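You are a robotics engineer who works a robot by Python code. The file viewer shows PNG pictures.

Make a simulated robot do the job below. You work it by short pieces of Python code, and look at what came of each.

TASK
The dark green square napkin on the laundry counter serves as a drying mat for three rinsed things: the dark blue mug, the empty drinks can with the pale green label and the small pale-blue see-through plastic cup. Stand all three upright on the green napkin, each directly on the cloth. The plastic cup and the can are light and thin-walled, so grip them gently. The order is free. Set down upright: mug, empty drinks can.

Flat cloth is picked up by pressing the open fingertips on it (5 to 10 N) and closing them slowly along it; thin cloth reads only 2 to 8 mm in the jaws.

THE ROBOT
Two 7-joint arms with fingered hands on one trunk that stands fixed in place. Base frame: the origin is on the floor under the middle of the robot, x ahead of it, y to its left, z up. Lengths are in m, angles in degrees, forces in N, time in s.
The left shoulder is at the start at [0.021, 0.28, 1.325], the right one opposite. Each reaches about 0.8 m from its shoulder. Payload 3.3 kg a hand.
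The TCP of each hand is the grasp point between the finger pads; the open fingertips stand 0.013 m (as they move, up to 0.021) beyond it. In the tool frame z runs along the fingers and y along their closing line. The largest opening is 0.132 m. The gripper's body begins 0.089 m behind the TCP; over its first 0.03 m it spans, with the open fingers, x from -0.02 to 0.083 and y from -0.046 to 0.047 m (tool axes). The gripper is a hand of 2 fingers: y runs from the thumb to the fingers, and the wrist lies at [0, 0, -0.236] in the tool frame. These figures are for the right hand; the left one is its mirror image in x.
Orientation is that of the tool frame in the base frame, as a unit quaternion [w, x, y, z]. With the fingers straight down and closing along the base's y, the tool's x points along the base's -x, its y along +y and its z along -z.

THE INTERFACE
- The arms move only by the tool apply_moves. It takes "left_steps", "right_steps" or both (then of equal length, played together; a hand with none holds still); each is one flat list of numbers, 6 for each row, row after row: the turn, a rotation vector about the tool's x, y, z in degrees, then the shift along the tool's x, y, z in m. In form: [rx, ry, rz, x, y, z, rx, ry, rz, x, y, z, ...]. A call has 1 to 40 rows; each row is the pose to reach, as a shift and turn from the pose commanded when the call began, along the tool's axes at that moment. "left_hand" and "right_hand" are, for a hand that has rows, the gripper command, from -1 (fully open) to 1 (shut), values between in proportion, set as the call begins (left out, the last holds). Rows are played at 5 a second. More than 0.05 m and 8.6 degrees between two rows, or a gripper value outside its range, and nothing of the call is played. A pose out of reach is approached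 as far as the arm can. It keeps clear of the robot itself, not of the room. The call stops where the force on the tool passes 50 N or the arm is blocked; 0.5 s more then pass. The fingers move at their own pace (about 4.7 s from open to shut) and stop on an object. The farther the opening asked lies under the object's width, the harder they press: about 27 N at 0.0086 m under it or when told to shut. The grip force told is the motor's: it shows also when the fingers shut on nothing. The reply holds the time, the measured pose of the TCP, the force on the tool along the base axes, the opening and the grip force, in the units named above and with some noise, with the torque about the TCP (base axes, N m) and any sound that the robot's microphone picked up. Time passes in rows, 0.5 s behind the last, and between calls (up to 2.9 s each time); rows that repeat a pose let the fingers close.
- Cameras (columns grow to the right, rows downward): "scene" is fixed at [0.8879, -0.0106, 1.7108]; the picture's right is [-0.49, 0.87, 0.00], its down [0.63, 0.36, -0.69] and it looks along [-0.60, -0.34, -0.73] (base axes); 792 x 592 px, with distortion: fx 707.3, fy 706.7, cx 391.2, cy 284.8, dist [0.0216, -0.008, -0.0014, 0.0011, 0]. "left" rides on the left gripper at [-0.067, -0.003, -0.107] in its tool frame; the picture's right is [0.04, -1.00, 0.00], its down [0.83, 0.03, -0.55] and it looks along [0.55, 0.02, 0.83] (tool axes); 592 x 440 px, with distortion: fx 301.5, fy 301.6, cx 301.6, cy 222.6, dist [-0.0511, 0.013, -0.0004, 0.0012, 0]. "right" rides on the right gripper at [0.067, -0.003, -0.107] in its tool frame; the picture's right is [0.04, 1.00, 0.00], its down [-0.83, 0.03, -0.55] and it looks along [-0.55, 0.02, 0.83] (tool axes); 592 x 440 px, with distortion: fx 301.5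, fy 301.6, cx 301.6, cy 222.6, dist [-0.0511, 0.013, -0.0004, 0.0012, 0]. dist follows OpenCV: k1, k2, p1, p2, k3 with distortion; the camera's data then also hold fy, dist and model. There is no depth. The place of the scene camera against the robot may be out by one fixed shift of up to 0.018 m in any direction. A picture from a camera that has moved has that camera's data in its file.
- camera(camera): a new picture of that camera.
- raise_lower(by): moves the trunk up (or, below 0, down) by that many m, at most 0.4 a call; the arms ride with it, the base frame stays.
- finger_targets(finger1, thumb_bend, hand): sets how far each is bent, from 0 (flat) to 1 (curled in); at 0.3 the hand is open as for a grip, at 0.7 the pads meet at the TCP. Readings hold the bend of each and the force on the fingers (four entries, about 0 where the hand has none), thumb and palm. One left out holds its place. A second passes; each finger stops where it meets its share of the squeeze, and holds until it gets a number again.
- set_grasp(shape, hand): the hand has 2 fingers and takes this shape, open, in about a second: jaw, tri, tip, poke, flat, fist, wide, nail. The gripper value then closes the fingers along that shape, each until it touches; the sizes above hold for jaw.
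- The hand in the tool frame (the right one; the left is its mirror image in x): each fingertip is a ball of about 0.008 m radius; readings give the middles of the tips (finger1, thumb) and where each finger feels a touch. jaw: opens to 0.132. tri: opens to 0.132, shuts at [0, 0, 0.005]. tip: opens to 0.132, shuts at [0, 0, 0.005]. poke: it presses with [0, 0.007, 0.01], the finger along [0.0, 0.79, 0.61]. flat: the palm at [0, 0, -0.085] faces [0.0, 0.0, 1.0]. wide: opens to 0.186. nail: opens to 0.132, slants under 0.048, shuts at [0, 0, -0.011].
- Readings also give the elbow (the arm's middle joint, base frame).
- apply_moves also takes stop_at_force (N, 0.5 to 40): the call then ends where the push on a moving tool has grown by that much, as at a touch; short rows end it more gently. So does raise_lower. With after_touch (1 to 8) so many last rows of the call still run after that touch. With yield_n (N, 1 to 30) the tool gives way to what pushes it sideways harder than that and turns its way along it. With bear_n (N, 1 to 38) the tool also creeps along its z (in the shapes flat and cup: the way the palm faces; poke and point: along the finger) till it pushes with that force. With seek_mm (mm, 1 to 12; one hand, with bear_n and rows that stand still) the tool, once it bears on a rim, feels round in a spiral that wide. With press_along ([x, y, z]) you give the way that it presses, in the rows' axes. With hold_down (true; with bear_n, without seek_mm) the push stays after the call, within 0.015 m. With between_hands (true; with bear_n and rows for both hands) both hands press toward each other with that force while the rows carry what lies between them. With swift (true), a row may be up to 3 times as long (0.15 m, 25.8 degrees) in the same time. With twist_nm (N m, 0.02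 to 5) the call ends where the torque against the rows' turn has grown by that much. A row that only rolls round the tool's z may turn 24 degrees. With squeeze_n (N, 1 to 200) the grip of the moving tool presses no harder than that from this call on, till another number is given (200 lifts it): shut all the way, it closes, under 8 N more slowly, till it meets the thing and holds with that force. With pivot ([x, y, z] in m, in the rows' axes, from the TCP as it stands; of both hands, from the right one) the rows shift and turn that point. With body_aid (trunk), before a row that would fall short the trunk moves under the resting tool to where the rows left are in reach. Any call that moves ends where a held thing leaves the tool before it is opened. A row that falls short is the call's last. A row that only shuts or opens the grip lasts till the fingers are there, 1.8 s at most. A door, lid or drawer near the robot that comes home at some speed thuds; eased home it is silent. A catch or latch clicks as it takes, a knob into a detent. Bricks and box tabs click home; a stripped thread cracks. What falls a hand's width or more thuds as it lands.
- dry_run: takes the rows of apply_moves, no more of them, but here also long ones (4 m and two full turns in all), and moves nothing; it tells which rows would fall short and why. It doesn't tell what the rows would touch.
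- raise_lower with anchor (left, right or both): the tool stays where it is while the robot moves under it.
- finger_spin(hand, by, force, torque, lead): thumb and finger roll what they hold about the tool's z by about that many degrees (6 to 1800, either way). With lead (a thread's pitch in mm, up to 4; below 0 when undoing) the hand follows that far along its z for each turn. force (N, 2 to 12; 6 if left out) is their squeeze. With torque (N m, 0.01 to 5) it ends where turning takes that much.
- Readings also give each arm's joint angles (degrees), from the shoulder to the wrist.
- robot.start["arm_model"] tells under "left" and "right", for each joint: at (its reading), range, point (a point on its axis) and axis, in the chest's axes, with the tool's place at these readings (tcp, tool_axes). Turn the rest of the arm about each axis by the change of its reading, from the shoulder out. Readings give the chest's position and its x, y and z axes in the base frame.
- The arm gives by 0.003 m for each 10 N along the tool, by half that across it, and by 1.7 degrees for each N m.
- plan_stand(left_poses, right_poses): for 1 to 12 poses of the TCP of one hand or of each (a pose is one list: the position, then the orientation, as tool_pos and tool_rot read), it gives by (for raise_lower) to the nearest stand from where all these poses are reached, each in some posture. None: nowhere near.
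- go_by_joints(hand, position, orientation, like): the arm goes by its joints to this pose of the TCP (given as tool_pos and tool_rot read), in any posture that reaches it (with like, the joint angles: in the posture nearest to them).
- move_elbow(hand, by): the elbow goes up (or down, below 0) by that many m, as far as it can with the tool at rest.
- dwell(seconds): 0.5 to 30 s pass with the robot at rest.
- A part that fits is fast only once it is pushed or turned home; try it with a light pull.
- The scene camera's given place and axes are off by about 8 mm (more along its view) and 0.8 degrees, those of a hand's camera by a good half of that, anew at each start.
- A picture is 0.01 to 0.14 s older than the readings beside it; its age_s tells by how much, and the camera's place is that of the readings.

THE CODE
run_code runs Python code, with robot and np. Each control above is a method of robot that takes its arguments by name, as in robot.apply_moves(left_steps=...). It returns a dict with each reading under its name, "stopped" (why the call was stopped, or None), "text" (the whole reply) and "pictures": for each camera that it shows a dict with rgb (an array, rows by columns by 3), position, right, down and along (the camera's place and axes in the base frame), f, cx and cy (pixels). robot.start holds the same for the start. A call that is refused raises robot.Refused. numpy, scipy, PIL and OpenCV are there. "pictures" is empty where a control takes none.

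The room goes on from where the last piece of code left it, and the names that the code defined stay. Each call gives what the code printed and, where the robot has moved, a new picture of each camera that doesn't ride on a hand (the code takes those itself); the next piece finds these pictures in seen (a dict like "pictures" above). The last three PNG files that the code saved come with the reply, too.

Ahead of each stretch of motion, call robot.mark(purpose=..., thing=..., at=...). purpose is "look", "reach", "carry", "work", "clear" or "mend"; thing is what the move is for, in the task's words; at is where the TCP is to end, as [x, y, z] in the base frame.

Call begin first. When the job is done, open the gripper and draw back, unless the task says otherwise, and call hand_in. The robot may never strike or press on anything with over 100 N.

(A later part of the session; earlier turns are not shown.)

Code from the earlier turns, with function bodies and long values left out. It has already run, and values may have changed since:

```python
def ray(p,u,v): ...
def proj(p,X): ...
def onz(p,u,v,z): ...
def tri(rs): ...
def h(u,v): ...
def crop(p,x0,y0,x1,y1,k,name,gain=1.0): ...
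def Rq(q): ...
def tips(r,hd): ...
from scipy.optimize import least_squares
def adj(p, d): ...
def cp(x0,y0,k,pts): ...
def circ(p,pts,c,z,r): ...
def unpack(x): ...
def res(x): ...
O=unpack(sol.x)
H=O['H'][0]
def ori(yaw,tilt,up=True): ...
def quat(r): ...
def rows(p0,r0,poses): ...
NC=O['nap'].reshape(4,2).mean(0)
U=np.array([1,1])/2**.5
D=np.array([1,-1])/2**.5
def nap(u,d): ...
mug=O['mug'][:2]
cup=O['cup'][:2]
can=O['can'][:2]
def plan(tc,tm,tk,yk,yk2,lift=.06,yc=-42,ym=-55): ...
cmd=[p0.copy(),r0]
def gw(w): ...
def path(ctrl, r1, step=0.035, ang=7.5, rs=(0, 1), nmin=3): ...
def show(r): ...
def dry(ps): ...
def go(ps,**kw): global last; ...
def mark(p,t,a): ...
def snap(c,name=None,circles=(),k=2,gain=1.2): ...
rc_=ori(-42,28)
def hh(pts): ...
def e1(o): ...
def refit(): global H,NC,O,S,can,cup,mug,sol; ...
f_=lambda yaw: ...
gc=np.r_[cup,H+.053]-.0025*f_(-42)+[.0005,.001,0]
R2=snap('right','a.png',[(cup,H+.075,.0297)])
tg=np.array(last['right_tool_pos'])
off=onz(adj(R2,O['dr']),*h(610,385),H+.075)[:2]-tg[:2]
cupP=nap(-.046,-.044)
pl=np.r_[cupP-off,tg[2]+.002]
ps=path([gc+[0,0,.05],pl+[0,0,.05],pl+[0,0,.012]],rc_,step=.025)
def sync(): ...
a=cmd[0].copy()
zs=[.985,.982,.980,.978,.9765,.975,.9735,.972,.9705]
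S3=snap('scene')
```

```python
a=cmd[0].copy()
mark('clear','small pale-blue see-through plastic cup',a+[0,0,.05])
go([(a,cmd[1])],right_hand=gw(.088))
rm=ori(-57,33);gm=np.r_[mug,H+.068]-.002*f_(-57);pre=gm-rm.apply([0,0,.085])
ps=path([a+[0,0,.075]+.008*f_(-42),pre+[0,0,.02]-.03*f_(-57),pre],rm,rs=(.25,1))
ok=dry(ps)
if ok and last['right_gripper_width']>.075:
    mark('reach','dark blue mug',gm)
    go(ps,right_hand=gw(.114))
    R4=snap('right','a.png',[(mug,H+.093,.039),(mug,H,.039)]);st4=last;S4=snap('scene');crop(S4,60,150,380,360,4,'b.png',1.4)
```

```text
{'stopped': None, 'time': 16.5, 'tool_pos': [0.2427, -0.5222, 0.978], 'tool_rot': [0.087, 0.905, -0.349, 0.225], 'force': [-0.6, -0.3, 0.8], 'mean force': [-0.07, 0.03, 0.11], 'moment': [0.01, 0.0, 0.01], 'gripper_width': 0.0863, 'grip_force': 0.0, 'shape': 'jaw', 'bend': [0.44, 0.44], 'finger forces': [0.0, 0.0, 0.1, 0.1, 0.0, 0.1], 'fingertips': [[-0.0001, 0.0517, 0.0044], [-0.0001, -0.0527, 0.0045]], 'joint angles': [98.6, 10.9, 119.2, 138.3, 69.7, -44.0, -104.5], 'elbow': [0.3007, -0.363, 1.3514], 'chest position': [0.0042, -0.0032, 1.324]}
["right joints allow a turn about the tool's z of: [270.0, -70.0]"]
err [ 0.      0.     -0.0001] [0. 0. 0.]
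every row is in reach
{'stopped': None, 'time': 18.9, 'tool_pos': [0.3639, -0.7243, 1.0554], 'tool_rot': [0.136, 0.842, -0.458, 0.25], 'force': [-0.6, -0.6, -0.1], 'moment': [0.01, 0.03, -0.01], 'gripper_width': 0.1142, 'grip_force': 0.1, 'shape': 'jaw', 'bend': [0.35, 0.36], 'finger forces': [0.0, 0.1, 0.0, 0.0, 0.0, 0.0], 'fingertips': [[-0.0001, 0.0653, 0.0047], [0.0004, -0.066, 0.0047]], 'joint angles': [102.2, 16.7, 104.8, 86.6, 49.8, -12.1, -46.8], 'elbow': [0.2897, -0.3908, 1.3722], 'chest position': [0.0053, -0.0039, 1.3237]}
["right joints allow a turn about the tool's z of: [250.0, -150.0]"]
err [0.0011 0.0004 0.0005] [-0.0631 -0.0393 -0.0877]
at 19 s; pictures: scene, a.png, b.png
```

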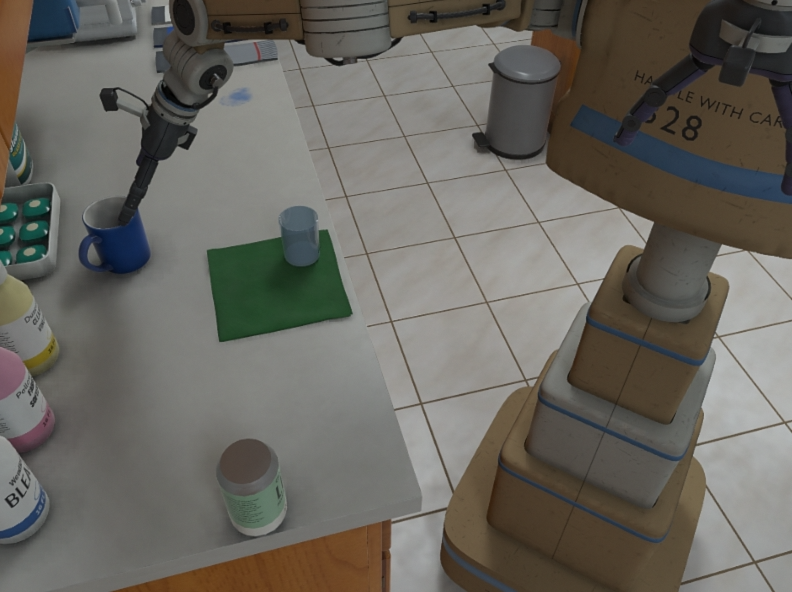

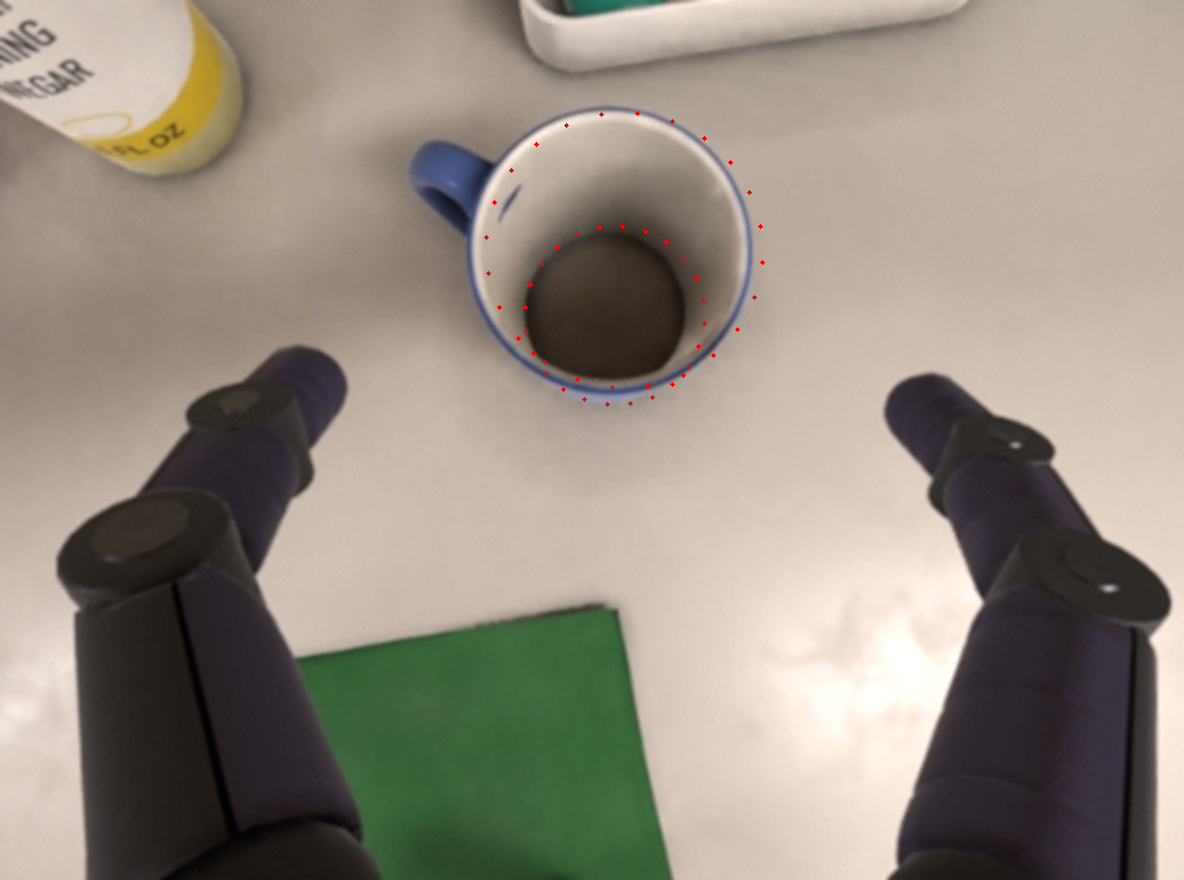

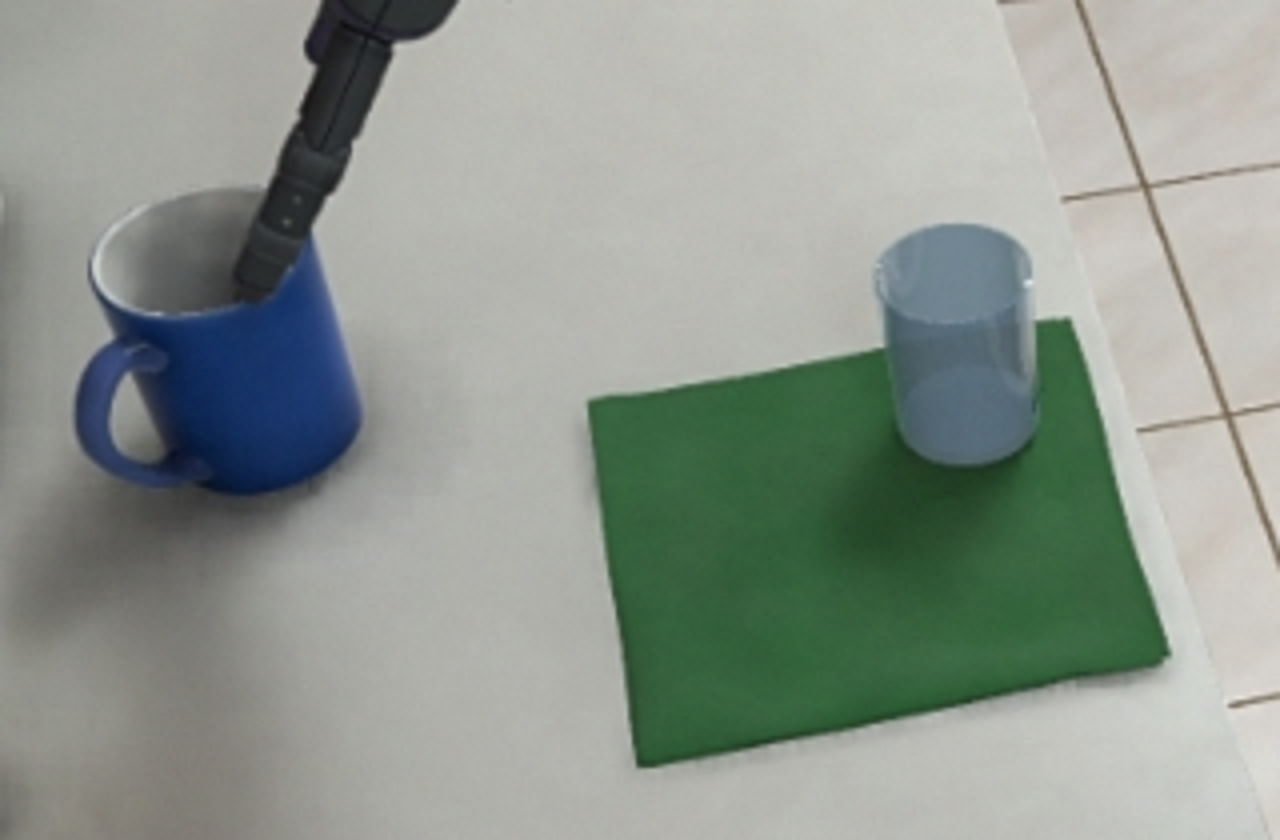

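```python
Q=adj(R4,O['dr'])
f=least_squares(lambda x:circ(Q,hh([(468,250),(510,149),(611,106),(712,149),(754,250),(712,351),(611,394),(510,351)]),x[:2],H+.094,x[2]),[*mug,.04]);print(f.x,f.fun)
mug2=f.x[:2];hv=onz(Q,*h(425,160),H+.068)[:2]-mug2;print(hv,np.degrees(np.arctan2(hv[1],hv[0])))
sync()
rm=ori(-47,33);gm=np.r_[mug2,H+.069]-.002*f_(-47)
ps=path([gm],rm,step=.02,rs=(0,.6))
if dry(ps):
    mark('reach','dark blue mug',gm)
    go(ps)
    if not last['stopped'] and np.linalg.norm(last['right_force'])<2:
        go([(gm,rm)]*7,right_hand=1,squeeze_n=16)
    R5=snap('right','a.png',[(mug2,H+.094,f.x[2])])
```

```text
[ 0.392  -0.7628  0.0402] [-0.2241 -0.2519  0.5507 -0.0676 -0.221  -0.2656  0.5592 -0.0771]
[0.0703 0.0039] 3.2030806851231977
every row is in reach
{'stopped': None, 'time': 20.7, 'tool_pos': [0.3906, -0.7611, 0.9846], 'tool_rot': [0.114, 0.878, -0.384, 0.261], 'force': [0.8, 0.7, -0.3], 'moment': [0.02, 0.02, 0.01], 'gripper_width': 0.1142, 'grip_force': 0.0, 'shape': 'jaw', 'bend': [0.35, 0.36], 'finger forces': [0.0, 0.0, 0.1, 0.0, 0.0, 0.0], 'fingertips': [[-0.0001, 0.0653, 0.0047], [0.0004, -0.066, 0.0047]], 'joint angles': [90.4, 29.7, 113.2, 62.5, 46.5, -13.9, -46.3], 'elbow': [0.2608, -0.4474, 1.3141], 'chest position': [0.005, -0.0044, 1.3237]}
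["right joints allow a turn about the tool's z of: [250.0, -360.0]"]
err [ 0.      0.0002 -0.0001] [-0.0661 -0.0821 -0.2406]
{'stopped': None, 'time': 24.4, 'tool_pos': [0.3908, -0.7611, 0.9847], 'tool_rot': [0.114, 0.878, -0.384, 0.261], 'force': [1.2, -1.1, 0.0], 'mean force': [0.02, 0.03, -0.08], 'moment': [0.04, -0.01, -0.04], 'gripper_width': 0.0707, 'grip_force': 16.3, 'shape': 'jaw', 'bend': [0.49, 0.49], 'finger forces': [14.9, 0.1, 0.0, 0.0, 15.2, 0.0], 'fingertips': [[0.0001, 0.0429, 0.0055], [0.0002, -0.0435, 0.0055]], 'touch': [[-0.0004, 0.038, 0.0047], [0.0003, -0.0384, 0.005]], 'joint angles': [90.4, 29.6, 113.2, 62.6, 46.5, -14.0, -46.4], 'elbow': [0.2608, -0.4474, 1.3141], 'chest position': [0.0052, -0.0042, 1.3237]}
["right joints allow a turn about the tool's z of: [250.0, -360.0]"]
err [0.0002 0.0002 0.    ] [-0.0661 -0.0821 -0.2406]
at 24 s; pictures: scene, a.png
```

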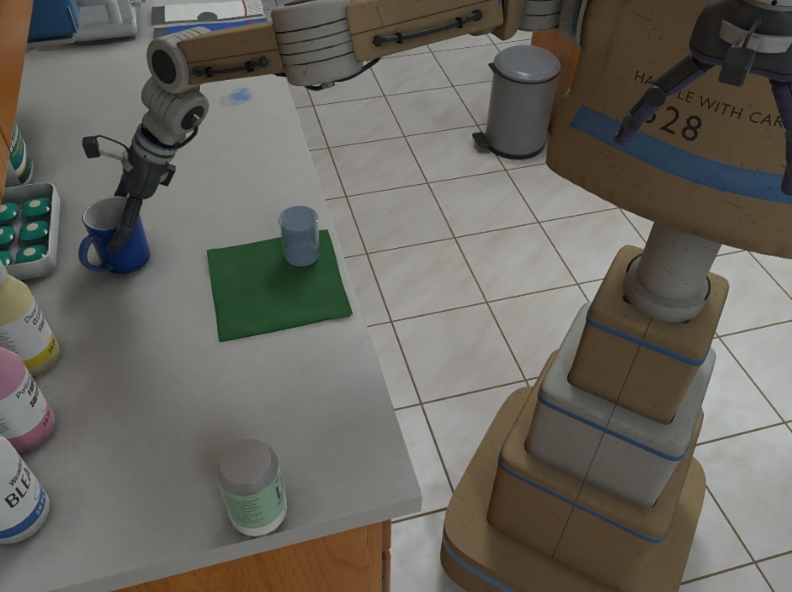

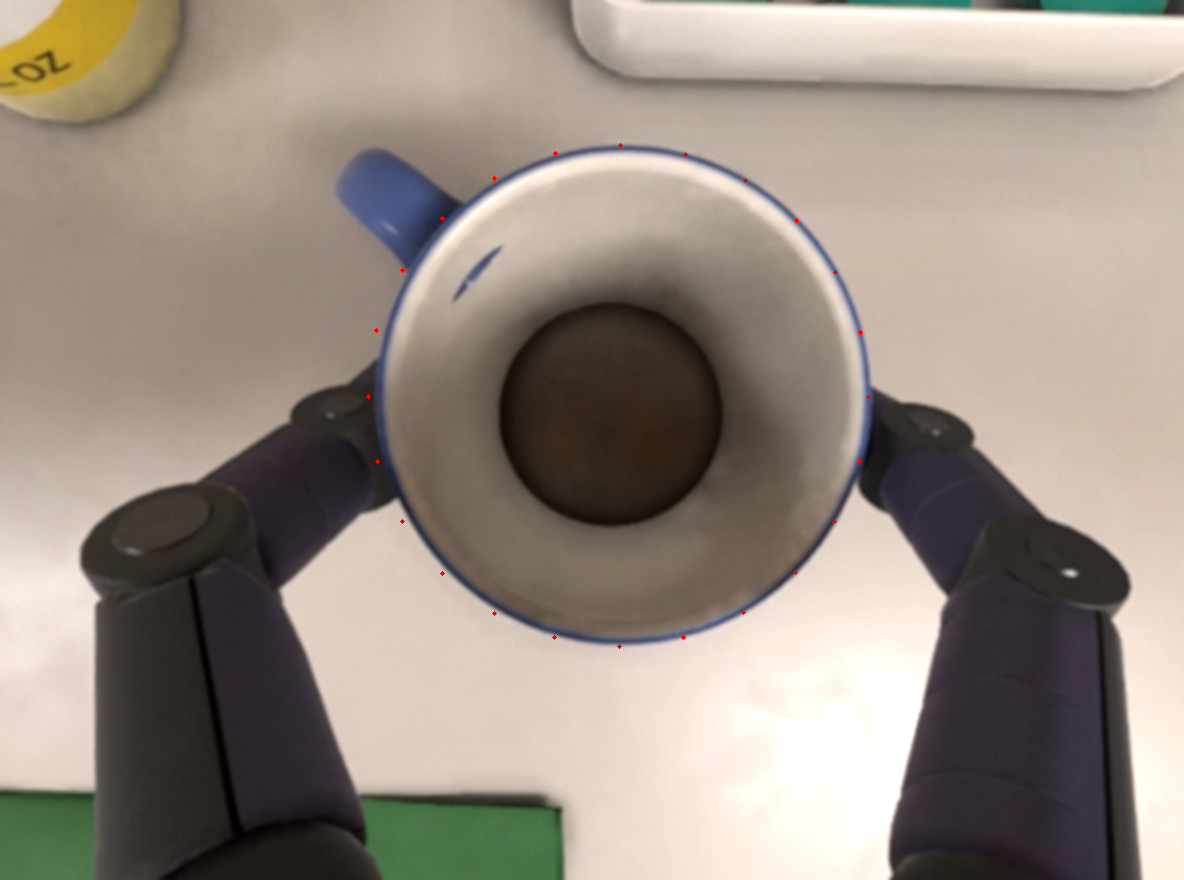

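```python
sync();tg=cmd[0].copy();off=mug2-tg[:2]
mugP=nap(-.012,.038)
pl=np.r_[mugP-off,tg[2]+.005]
ps=path([tg+[0,0,.05],pl+[0,0,.045],pl+[0,0,.010]],rm,step=.022)
if dry(ps):
    mark('carry','dark blue mug',pl)
    go(ps)
    R6=snap('right','a.png',[(mugP,H+.004,.039)]);S3=snap('scene');crop(S3,170,170,380,360,5,'b.png',1.4)
```

```text
every row is in reach
{'stopped': None, 'time': 27.7, 'tool_pos': [0.3272, -0.5591, 0.9992], 'tool_rot': [0.113, 0.88, -0.379, 0.262], 'force': [-1.1, 0.3, -0.6], 'moment': [-0.03, 0.02, -0.02], 'gripper_width': 0.0709, 'grip_force': 16.1, 'shape': 'jaw', 'bend': [0.48, 0.49], 'finger forces': [15.8, 0.1, 0.0, 0.1, 15.8, 0.0], 'fingertips': [[0.0005, 0.0445, 0.0054], [0.0002, -0.0435, 0.0055]], 'touch': [[-0.0004, 0.0395, 0.005], [-0.0002, -0.0378, 0.0049]], 'joint angles': [96.9, -5.6, 113.0, 124.0, 53.4, -37.4, -63.6], 'elbow': [0.3126, -0.2771, 1.3457], 'chest position': [0.005, -0.0022, 1.3237]}
["right joints allow a turn about the tool's z of: [250.0, -110.0]"]
err [-0.003   0.     -0.0005] [-0.1325 -0.102   0.3938]
at 28 s; pictures: scene, a.png, b.png
```

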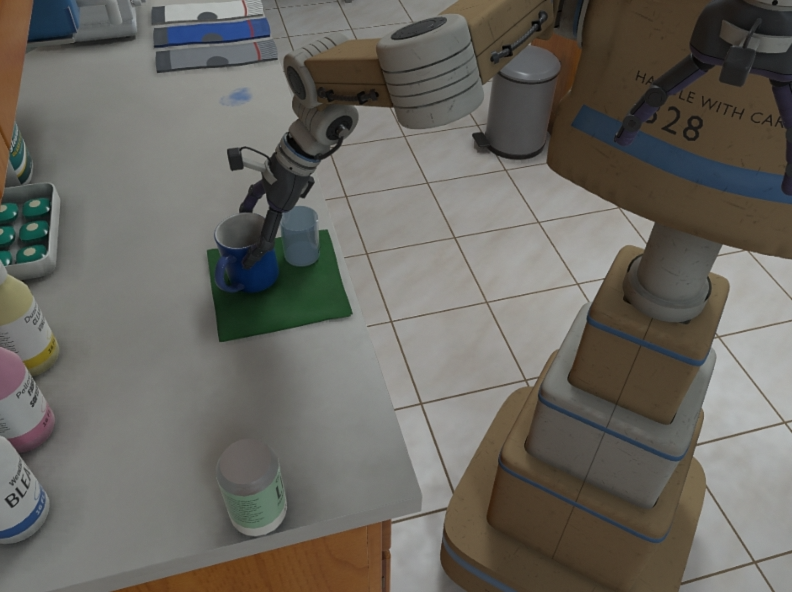

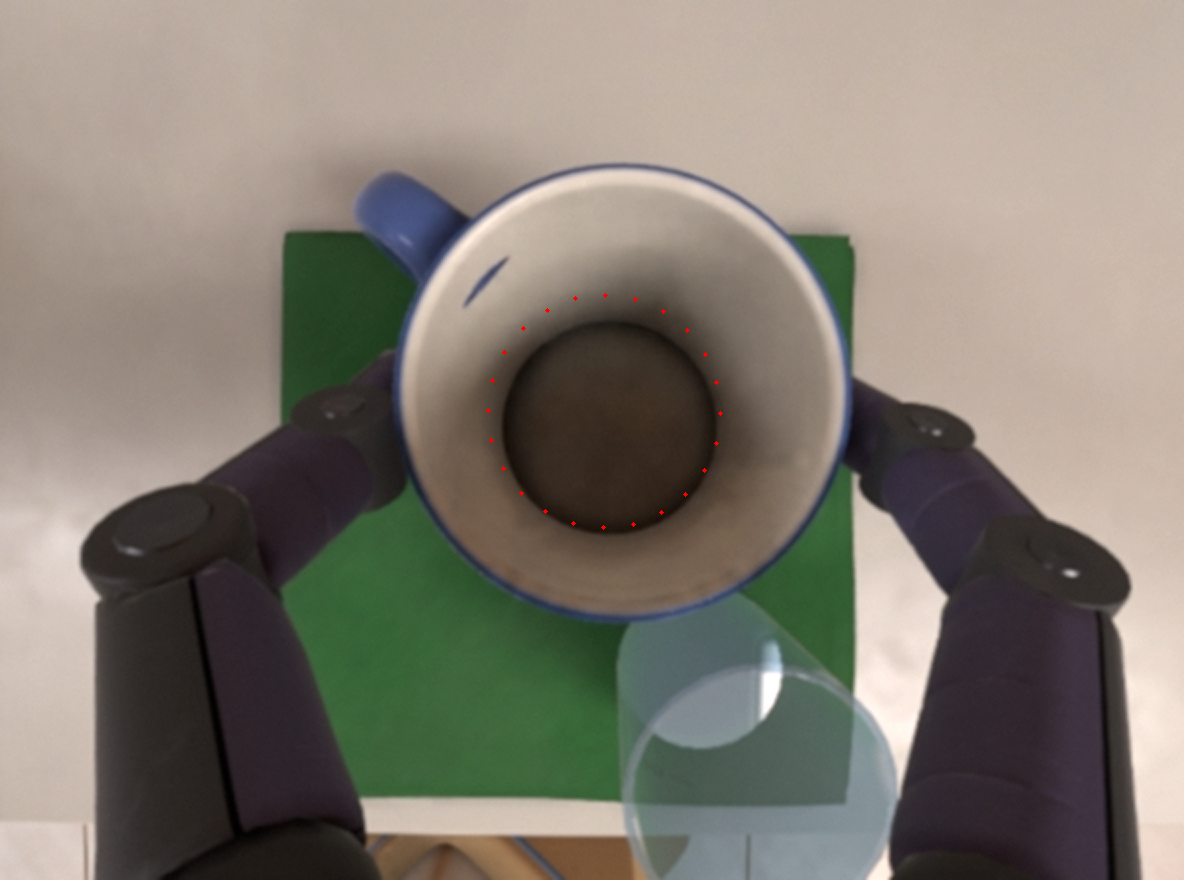

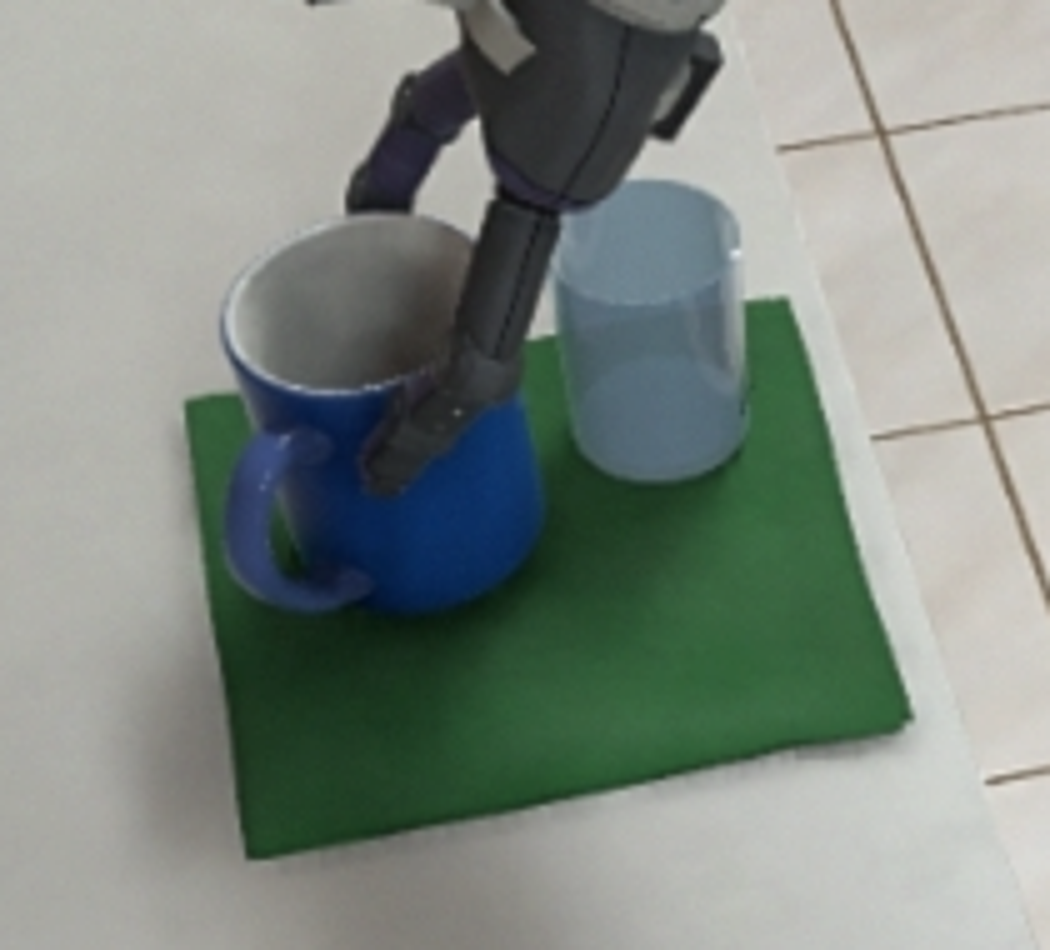

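```python
sync();a=cmd[0].copy()
r=go([(a-[0,0,z]-z*.4*f_(-47),cmd[1]) for z in (.001,.002,.003,.004,.005,.006)],stop_at_force=2.5)
R7=snap('right','a.png',[(mugP,H+.004,.039)]);S3=snap('scene');crop(S3,170,170,380,360,5,'b.png',1.4)
```

```text
{'stopped': "stopped in row 3 (right hand): the force on the tool changed by as much as was asked; the commanded pose now lies on the row's line, as far along as the tool got", 'time': 28.8, 'tool_pos': [0.3285, -0.5596, 1.0001], 'tool_rot': [0.113, 0.88, -0.379, 0.261], 'force': [-1.1, 0.0, -1.4], 'moment': [0.0, 0.01, 0.02], 'gripper_width': 0.0709, 'grip_force': 16.3, 'shape': 'jaw', 'bend': [0.48, 0.49], 'finger forces': [16.0, 0.0, 0.1, 0.0, 15.7, 0.0], 'fingertips': [[0.0005, 0.0445, 0.0054], [0.0002, -0.0435, 0.0055]], 'touch': [[0.0009, 0.039, 0.0052], [-0.0003, -0.0382, 0.0052]], 'joint angles': [96.9, -5.9, 113.0, 124.0, 53.3, -37.2, -63.2], 'elbow': [0.3116, -0.2769, 1.3494], 'chest position': [0.0053, -0.0024, 1.3237]}
["right joints allow a turn about the tool's z of: [250.0, -110.0]", "stopped in row 3 (right hand): the force on the tool changed by as much as was asked; the commanded pose now lies on the row's line, as far along as the tool got"]
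err [0. 0. 0.] [0. 0. 0.]
at 29 s; pictures: scene, a.png, b.png
```

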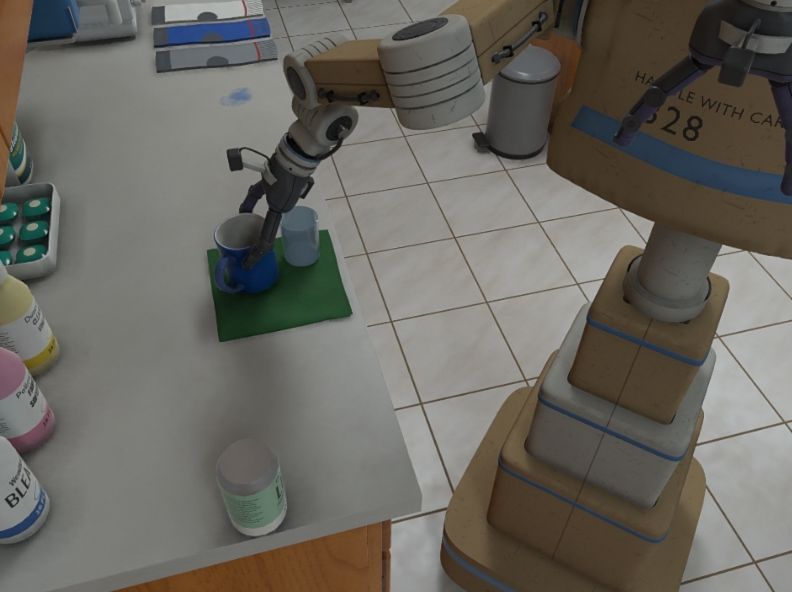

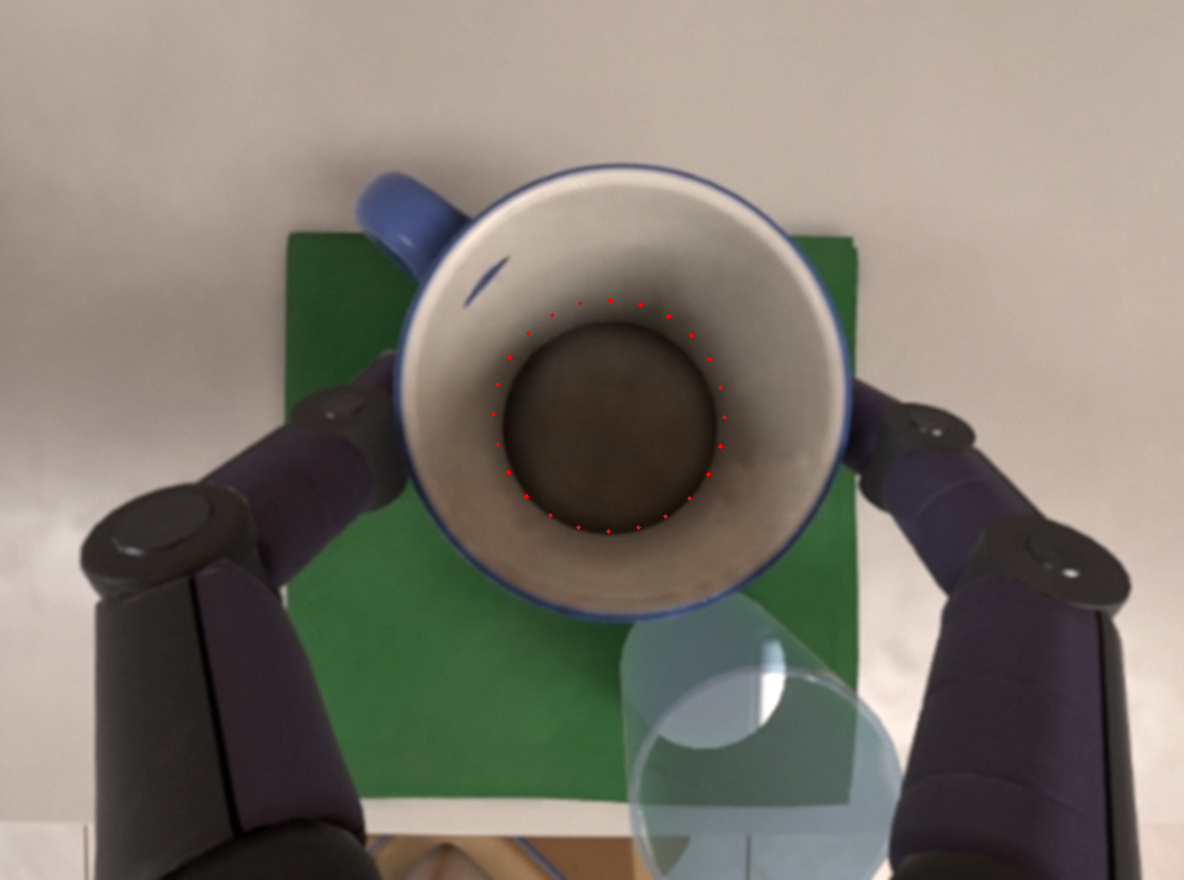

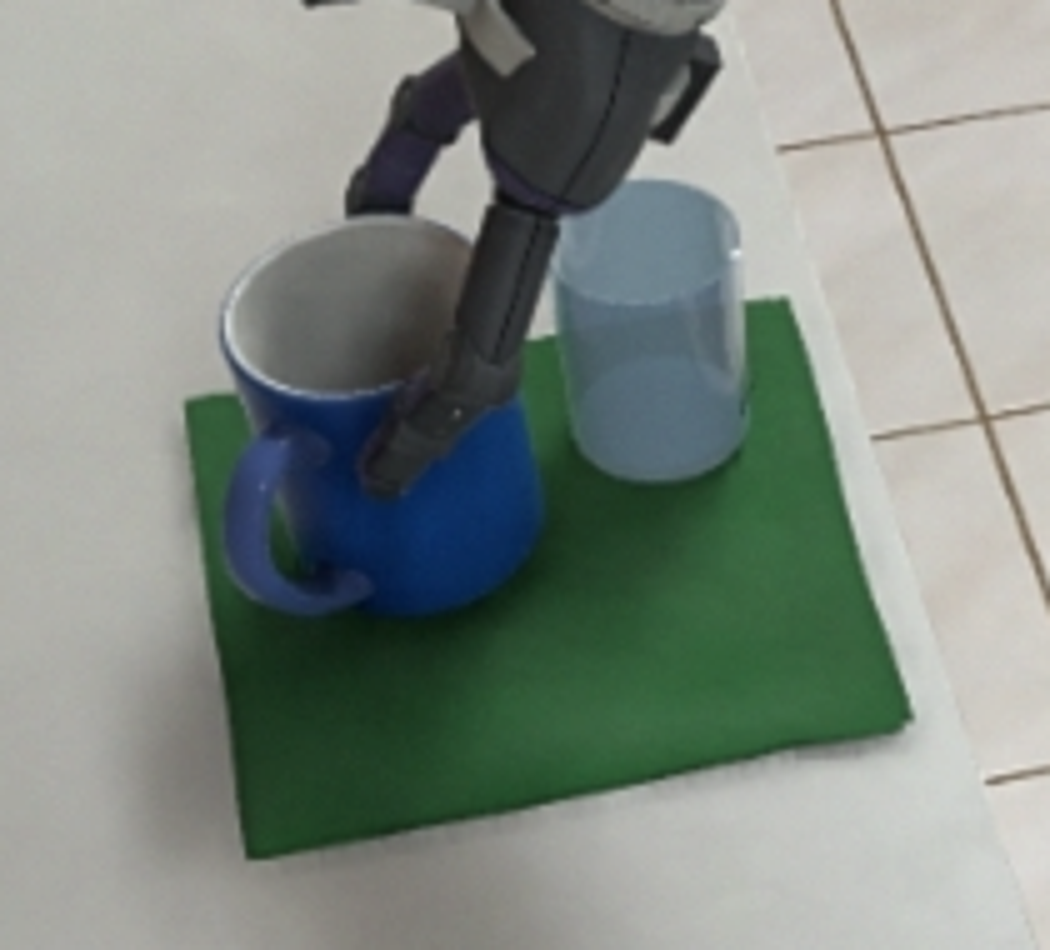

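```python
a=cmd[0].copy()
mark('clear','dark blue mug',a+[0,0,.05])
go([(a,cmd[1])],right_hand=gw(.106))
R7=snap('right','a.png',[(mugP,H+.004,.039)]);S3=snap('scene');crop(S3,170,170,380,360,5,'b.png',1.4)
canP=nap(.046,-.042)
for yk,yk2,tk in [(0,-15,30),(0,-30,30),(5,-25,30),(-5,-25,30)]:
    rk=ori(yk,tk);gk=np.r_[can,H+.089]-.002*f_(yk);pre=gk-rk.apply([0,0,.09]);pl=np.r_[canP,H+.094];r2=ori(yk2,tk)
    ps=path([a+[0,0,.085],pre+[0,0,.015]-.05*f_(yk),pre],rk,rs=(.15,1))
    print(yk,yk2,tk,len(ps));dry(ps+[(gk,rk),(gk+[0,0,.04],rk),(pl+[0,0,.04],r2),(pl,r2),(pl+[0,0,.06],r2)])
```

```text
{'stopped': None, 'time': 30.2, 'tool_pos': [0.3289, -0.5589, 0.9997], 'tool_rot': [0.113, 0.88, -0.379, 0.262], 'force': [0.4, -0.7, 0.0], 'mean force': [-0.38, 0.2, -0.2], 'moment': [0.0, -0.01, 0.02], 'gripper_width': 0.1059, 'grip_force': 0.2, 'shape': 'jaw', 'bend': [0.38, 0.38], 'finger forces': [0.0, 0.1, 0.0, 0.0, 0.1, 0.0], 'fingertips': [[-0.0007, 0.0606, 0.0056], [0.0004, -0.062, 0.0047]], 'joint angles': [96.7, -5.7, 113.1, 123.8, 53.3, -37.3, -63.1], 'elbow': [0.3131, -0.2782, 1.345], 'chest position': [0.0052, -0.0022, 1.3237]}
["right joints allow a turn about the tool's z of: [250.0, -110.0]"]
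err [ 0.0004  0.0007 -0.0004] [-0.0435 -0.1009  0.013 ]
0 -15 30 14
right hand would fall short: row 11, 12 (row 11: the arm would meet the robot's body; short by 0.024 m and 3.0 degrees; another posture of the arm reaches the last pose; with body_aid the robot looks for a place from which the rows are in reach)
0 -30 30 14
right hand would fall short: row 11, 12 (row 11: the arm would meet the robot's body; short by 0.024 m and 3.0 degrees; another posture of the arm reaches the last pose; with body_aid the robot looks for a place from which the rows are in reach)
5 -25 30 14
every row is in reach
-5 -25 30 14
right hand would fall short: row 9, 10, 11, 12, 13, 14, 15, 16, 17 (row 9: the arm would meet the robot's body; short by 0.01 m and 1.0 degrees; another posture of the arm reaches the last pose; with body_aid the robot looks for a place from which the rows are in reach)
at 30 s; pictures: scene, a.png, b.png
```

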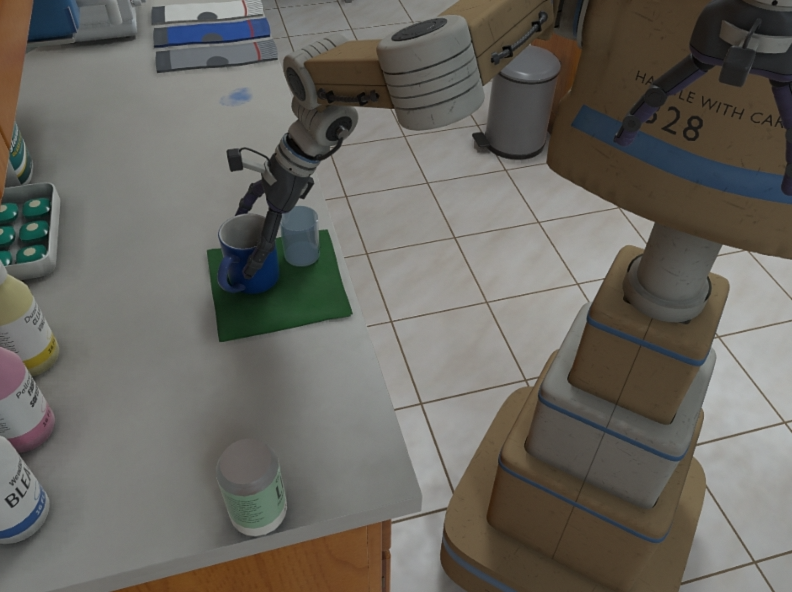

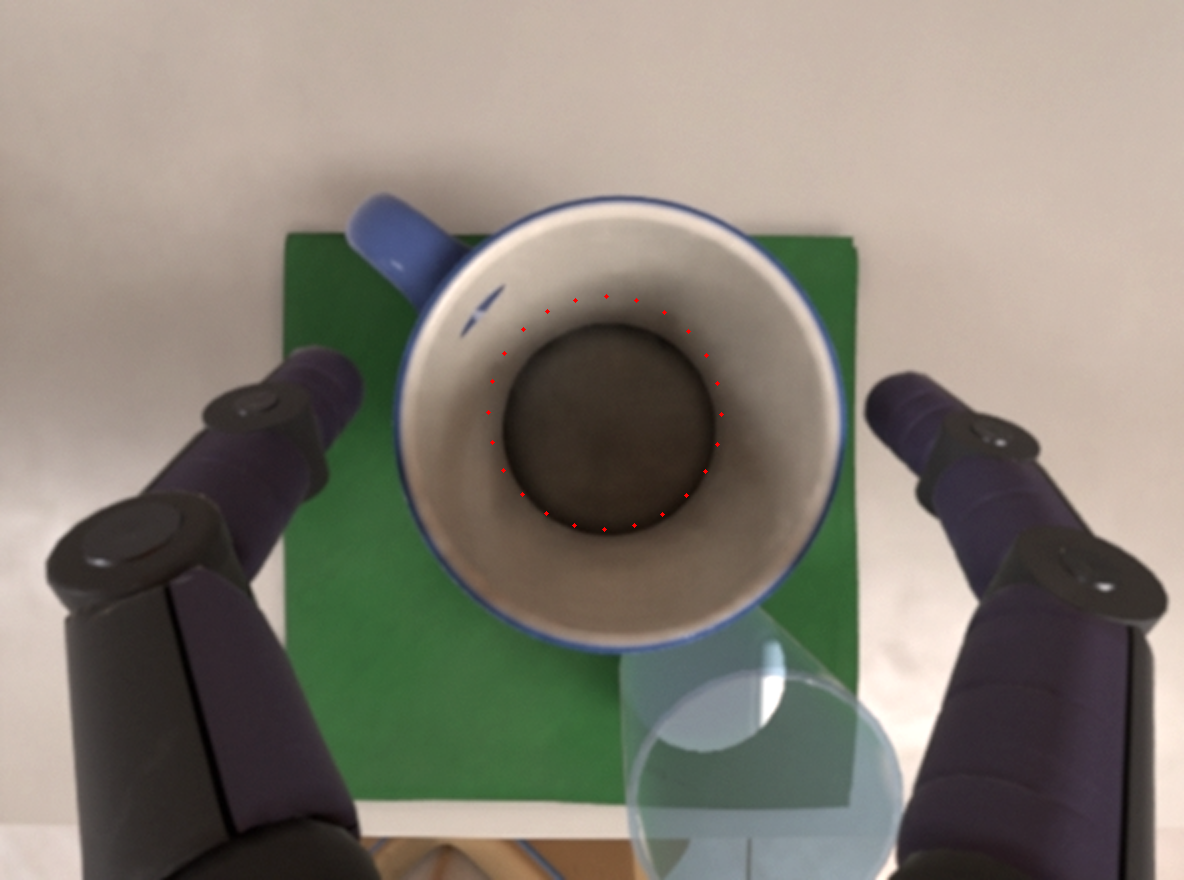

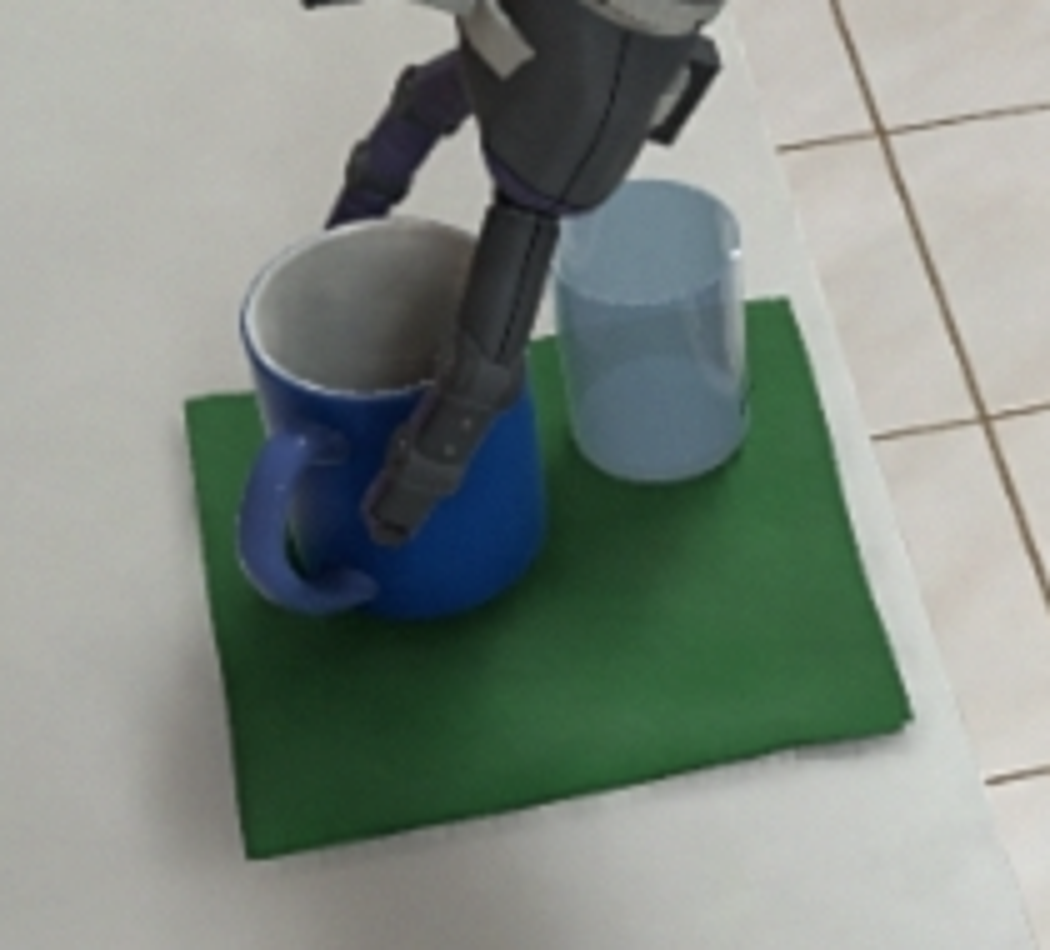

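```python
sync();a=cmd[0].copy()
mugN=onz(adj(R7,O['dr']),*h(621,425),H+.099)[:2];print(mugN,(mugN-NC)@U,(mugN-NC)@D)
yk=13;tk=30
rk=ori(yk,tk);gk=np.r_[can+[.002,.002],H+.089]-.002*f_(yk);pre=gk-rk.apply([0,0,.09]);pl=np.r_[canP,H+.094];r2=ori(-35,tk)
ps=path([a+[0,0,.04],a+[0.008,0.003,.075],pre+[0,0,.015]-.05*f_(yk),pre],rk,rs=(.12,.9))
def clr(ps,w,c,r,top):
    m=9
    for (pa,ra),(pb,rb) in zip([tuple(cmd)]+ps[:-1],ps):
        for t in np.linspace(0,1,6):
            for sg in(1,-1):
                v=[0,sg*(w/2+.008),.005];X=(1-t)*(pa+ra.apply(v))+t*(pb+rb.apply(v))
                m=min(m,np.hypot(max(0,np.linalg.norm(X[:2]-c)-r),max(0,X[2]-top))-.008)
    return m
c1=clr(ps,.106,mugN,.04,H+.1);print(c1,len(ps))
if dry(ps+[(gk,rk),(gk+[0,0,.04],rk),(pl+[0,0,.04],r2),(pl,r2),(pl+[0,0,.055],r2)]) and c1>.008:
    mark('reach','empty drinks can with the pale green label',gk)
    go(ps)
    R8=snap('right','a.png',[(can,H+.1186,.0265),(can,H+.1025,.032)]);S3=snap('scene','b.png')
```

```text
[ 0.3259 -0.5579] -0.013728391080865293 0.03205813375257331
0.011427052948731878 14
every row is in reach
{'stopped': None, 'time': 33.5, 'tool_pos': [0.5883, -0.3301, 1.0828], 'tool_rot': [-0.033, 0.96, 0.108, 0.258], 'force': [-0.1, 0.2, 0.1], 'moment': [0.02, -0.01, 0.0], 'gripper_width': 0.1059, 'grip_force': 0.0, 'shape': 'jaw', 'bend': [0.38, 0.38], 'finger forces': [0.1, 0.0, 0.0, 0.0, 0.0, 0.0], 'fingertips': [[-0.0007, 0.0606, 0.0056], [0.0004, -0.062, 0.0047]], 'joint angles': [110.5, -14.5, 122.9, 76.0, 59.6, -3.8, -75.3], 'elbow': [0.2967, -0.2312, 1.4083], 'chest position': [0.0063, -0.0023, 1.324]}
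["right joints allow a turn about the tool's z of: [260.0, -110.0]"]
err [ 0.0012 -0.0006  0.0002] [ 0.4561 -0.0336 -0.0453]
at 34 s; pictures: scene, a.png, b.png
```

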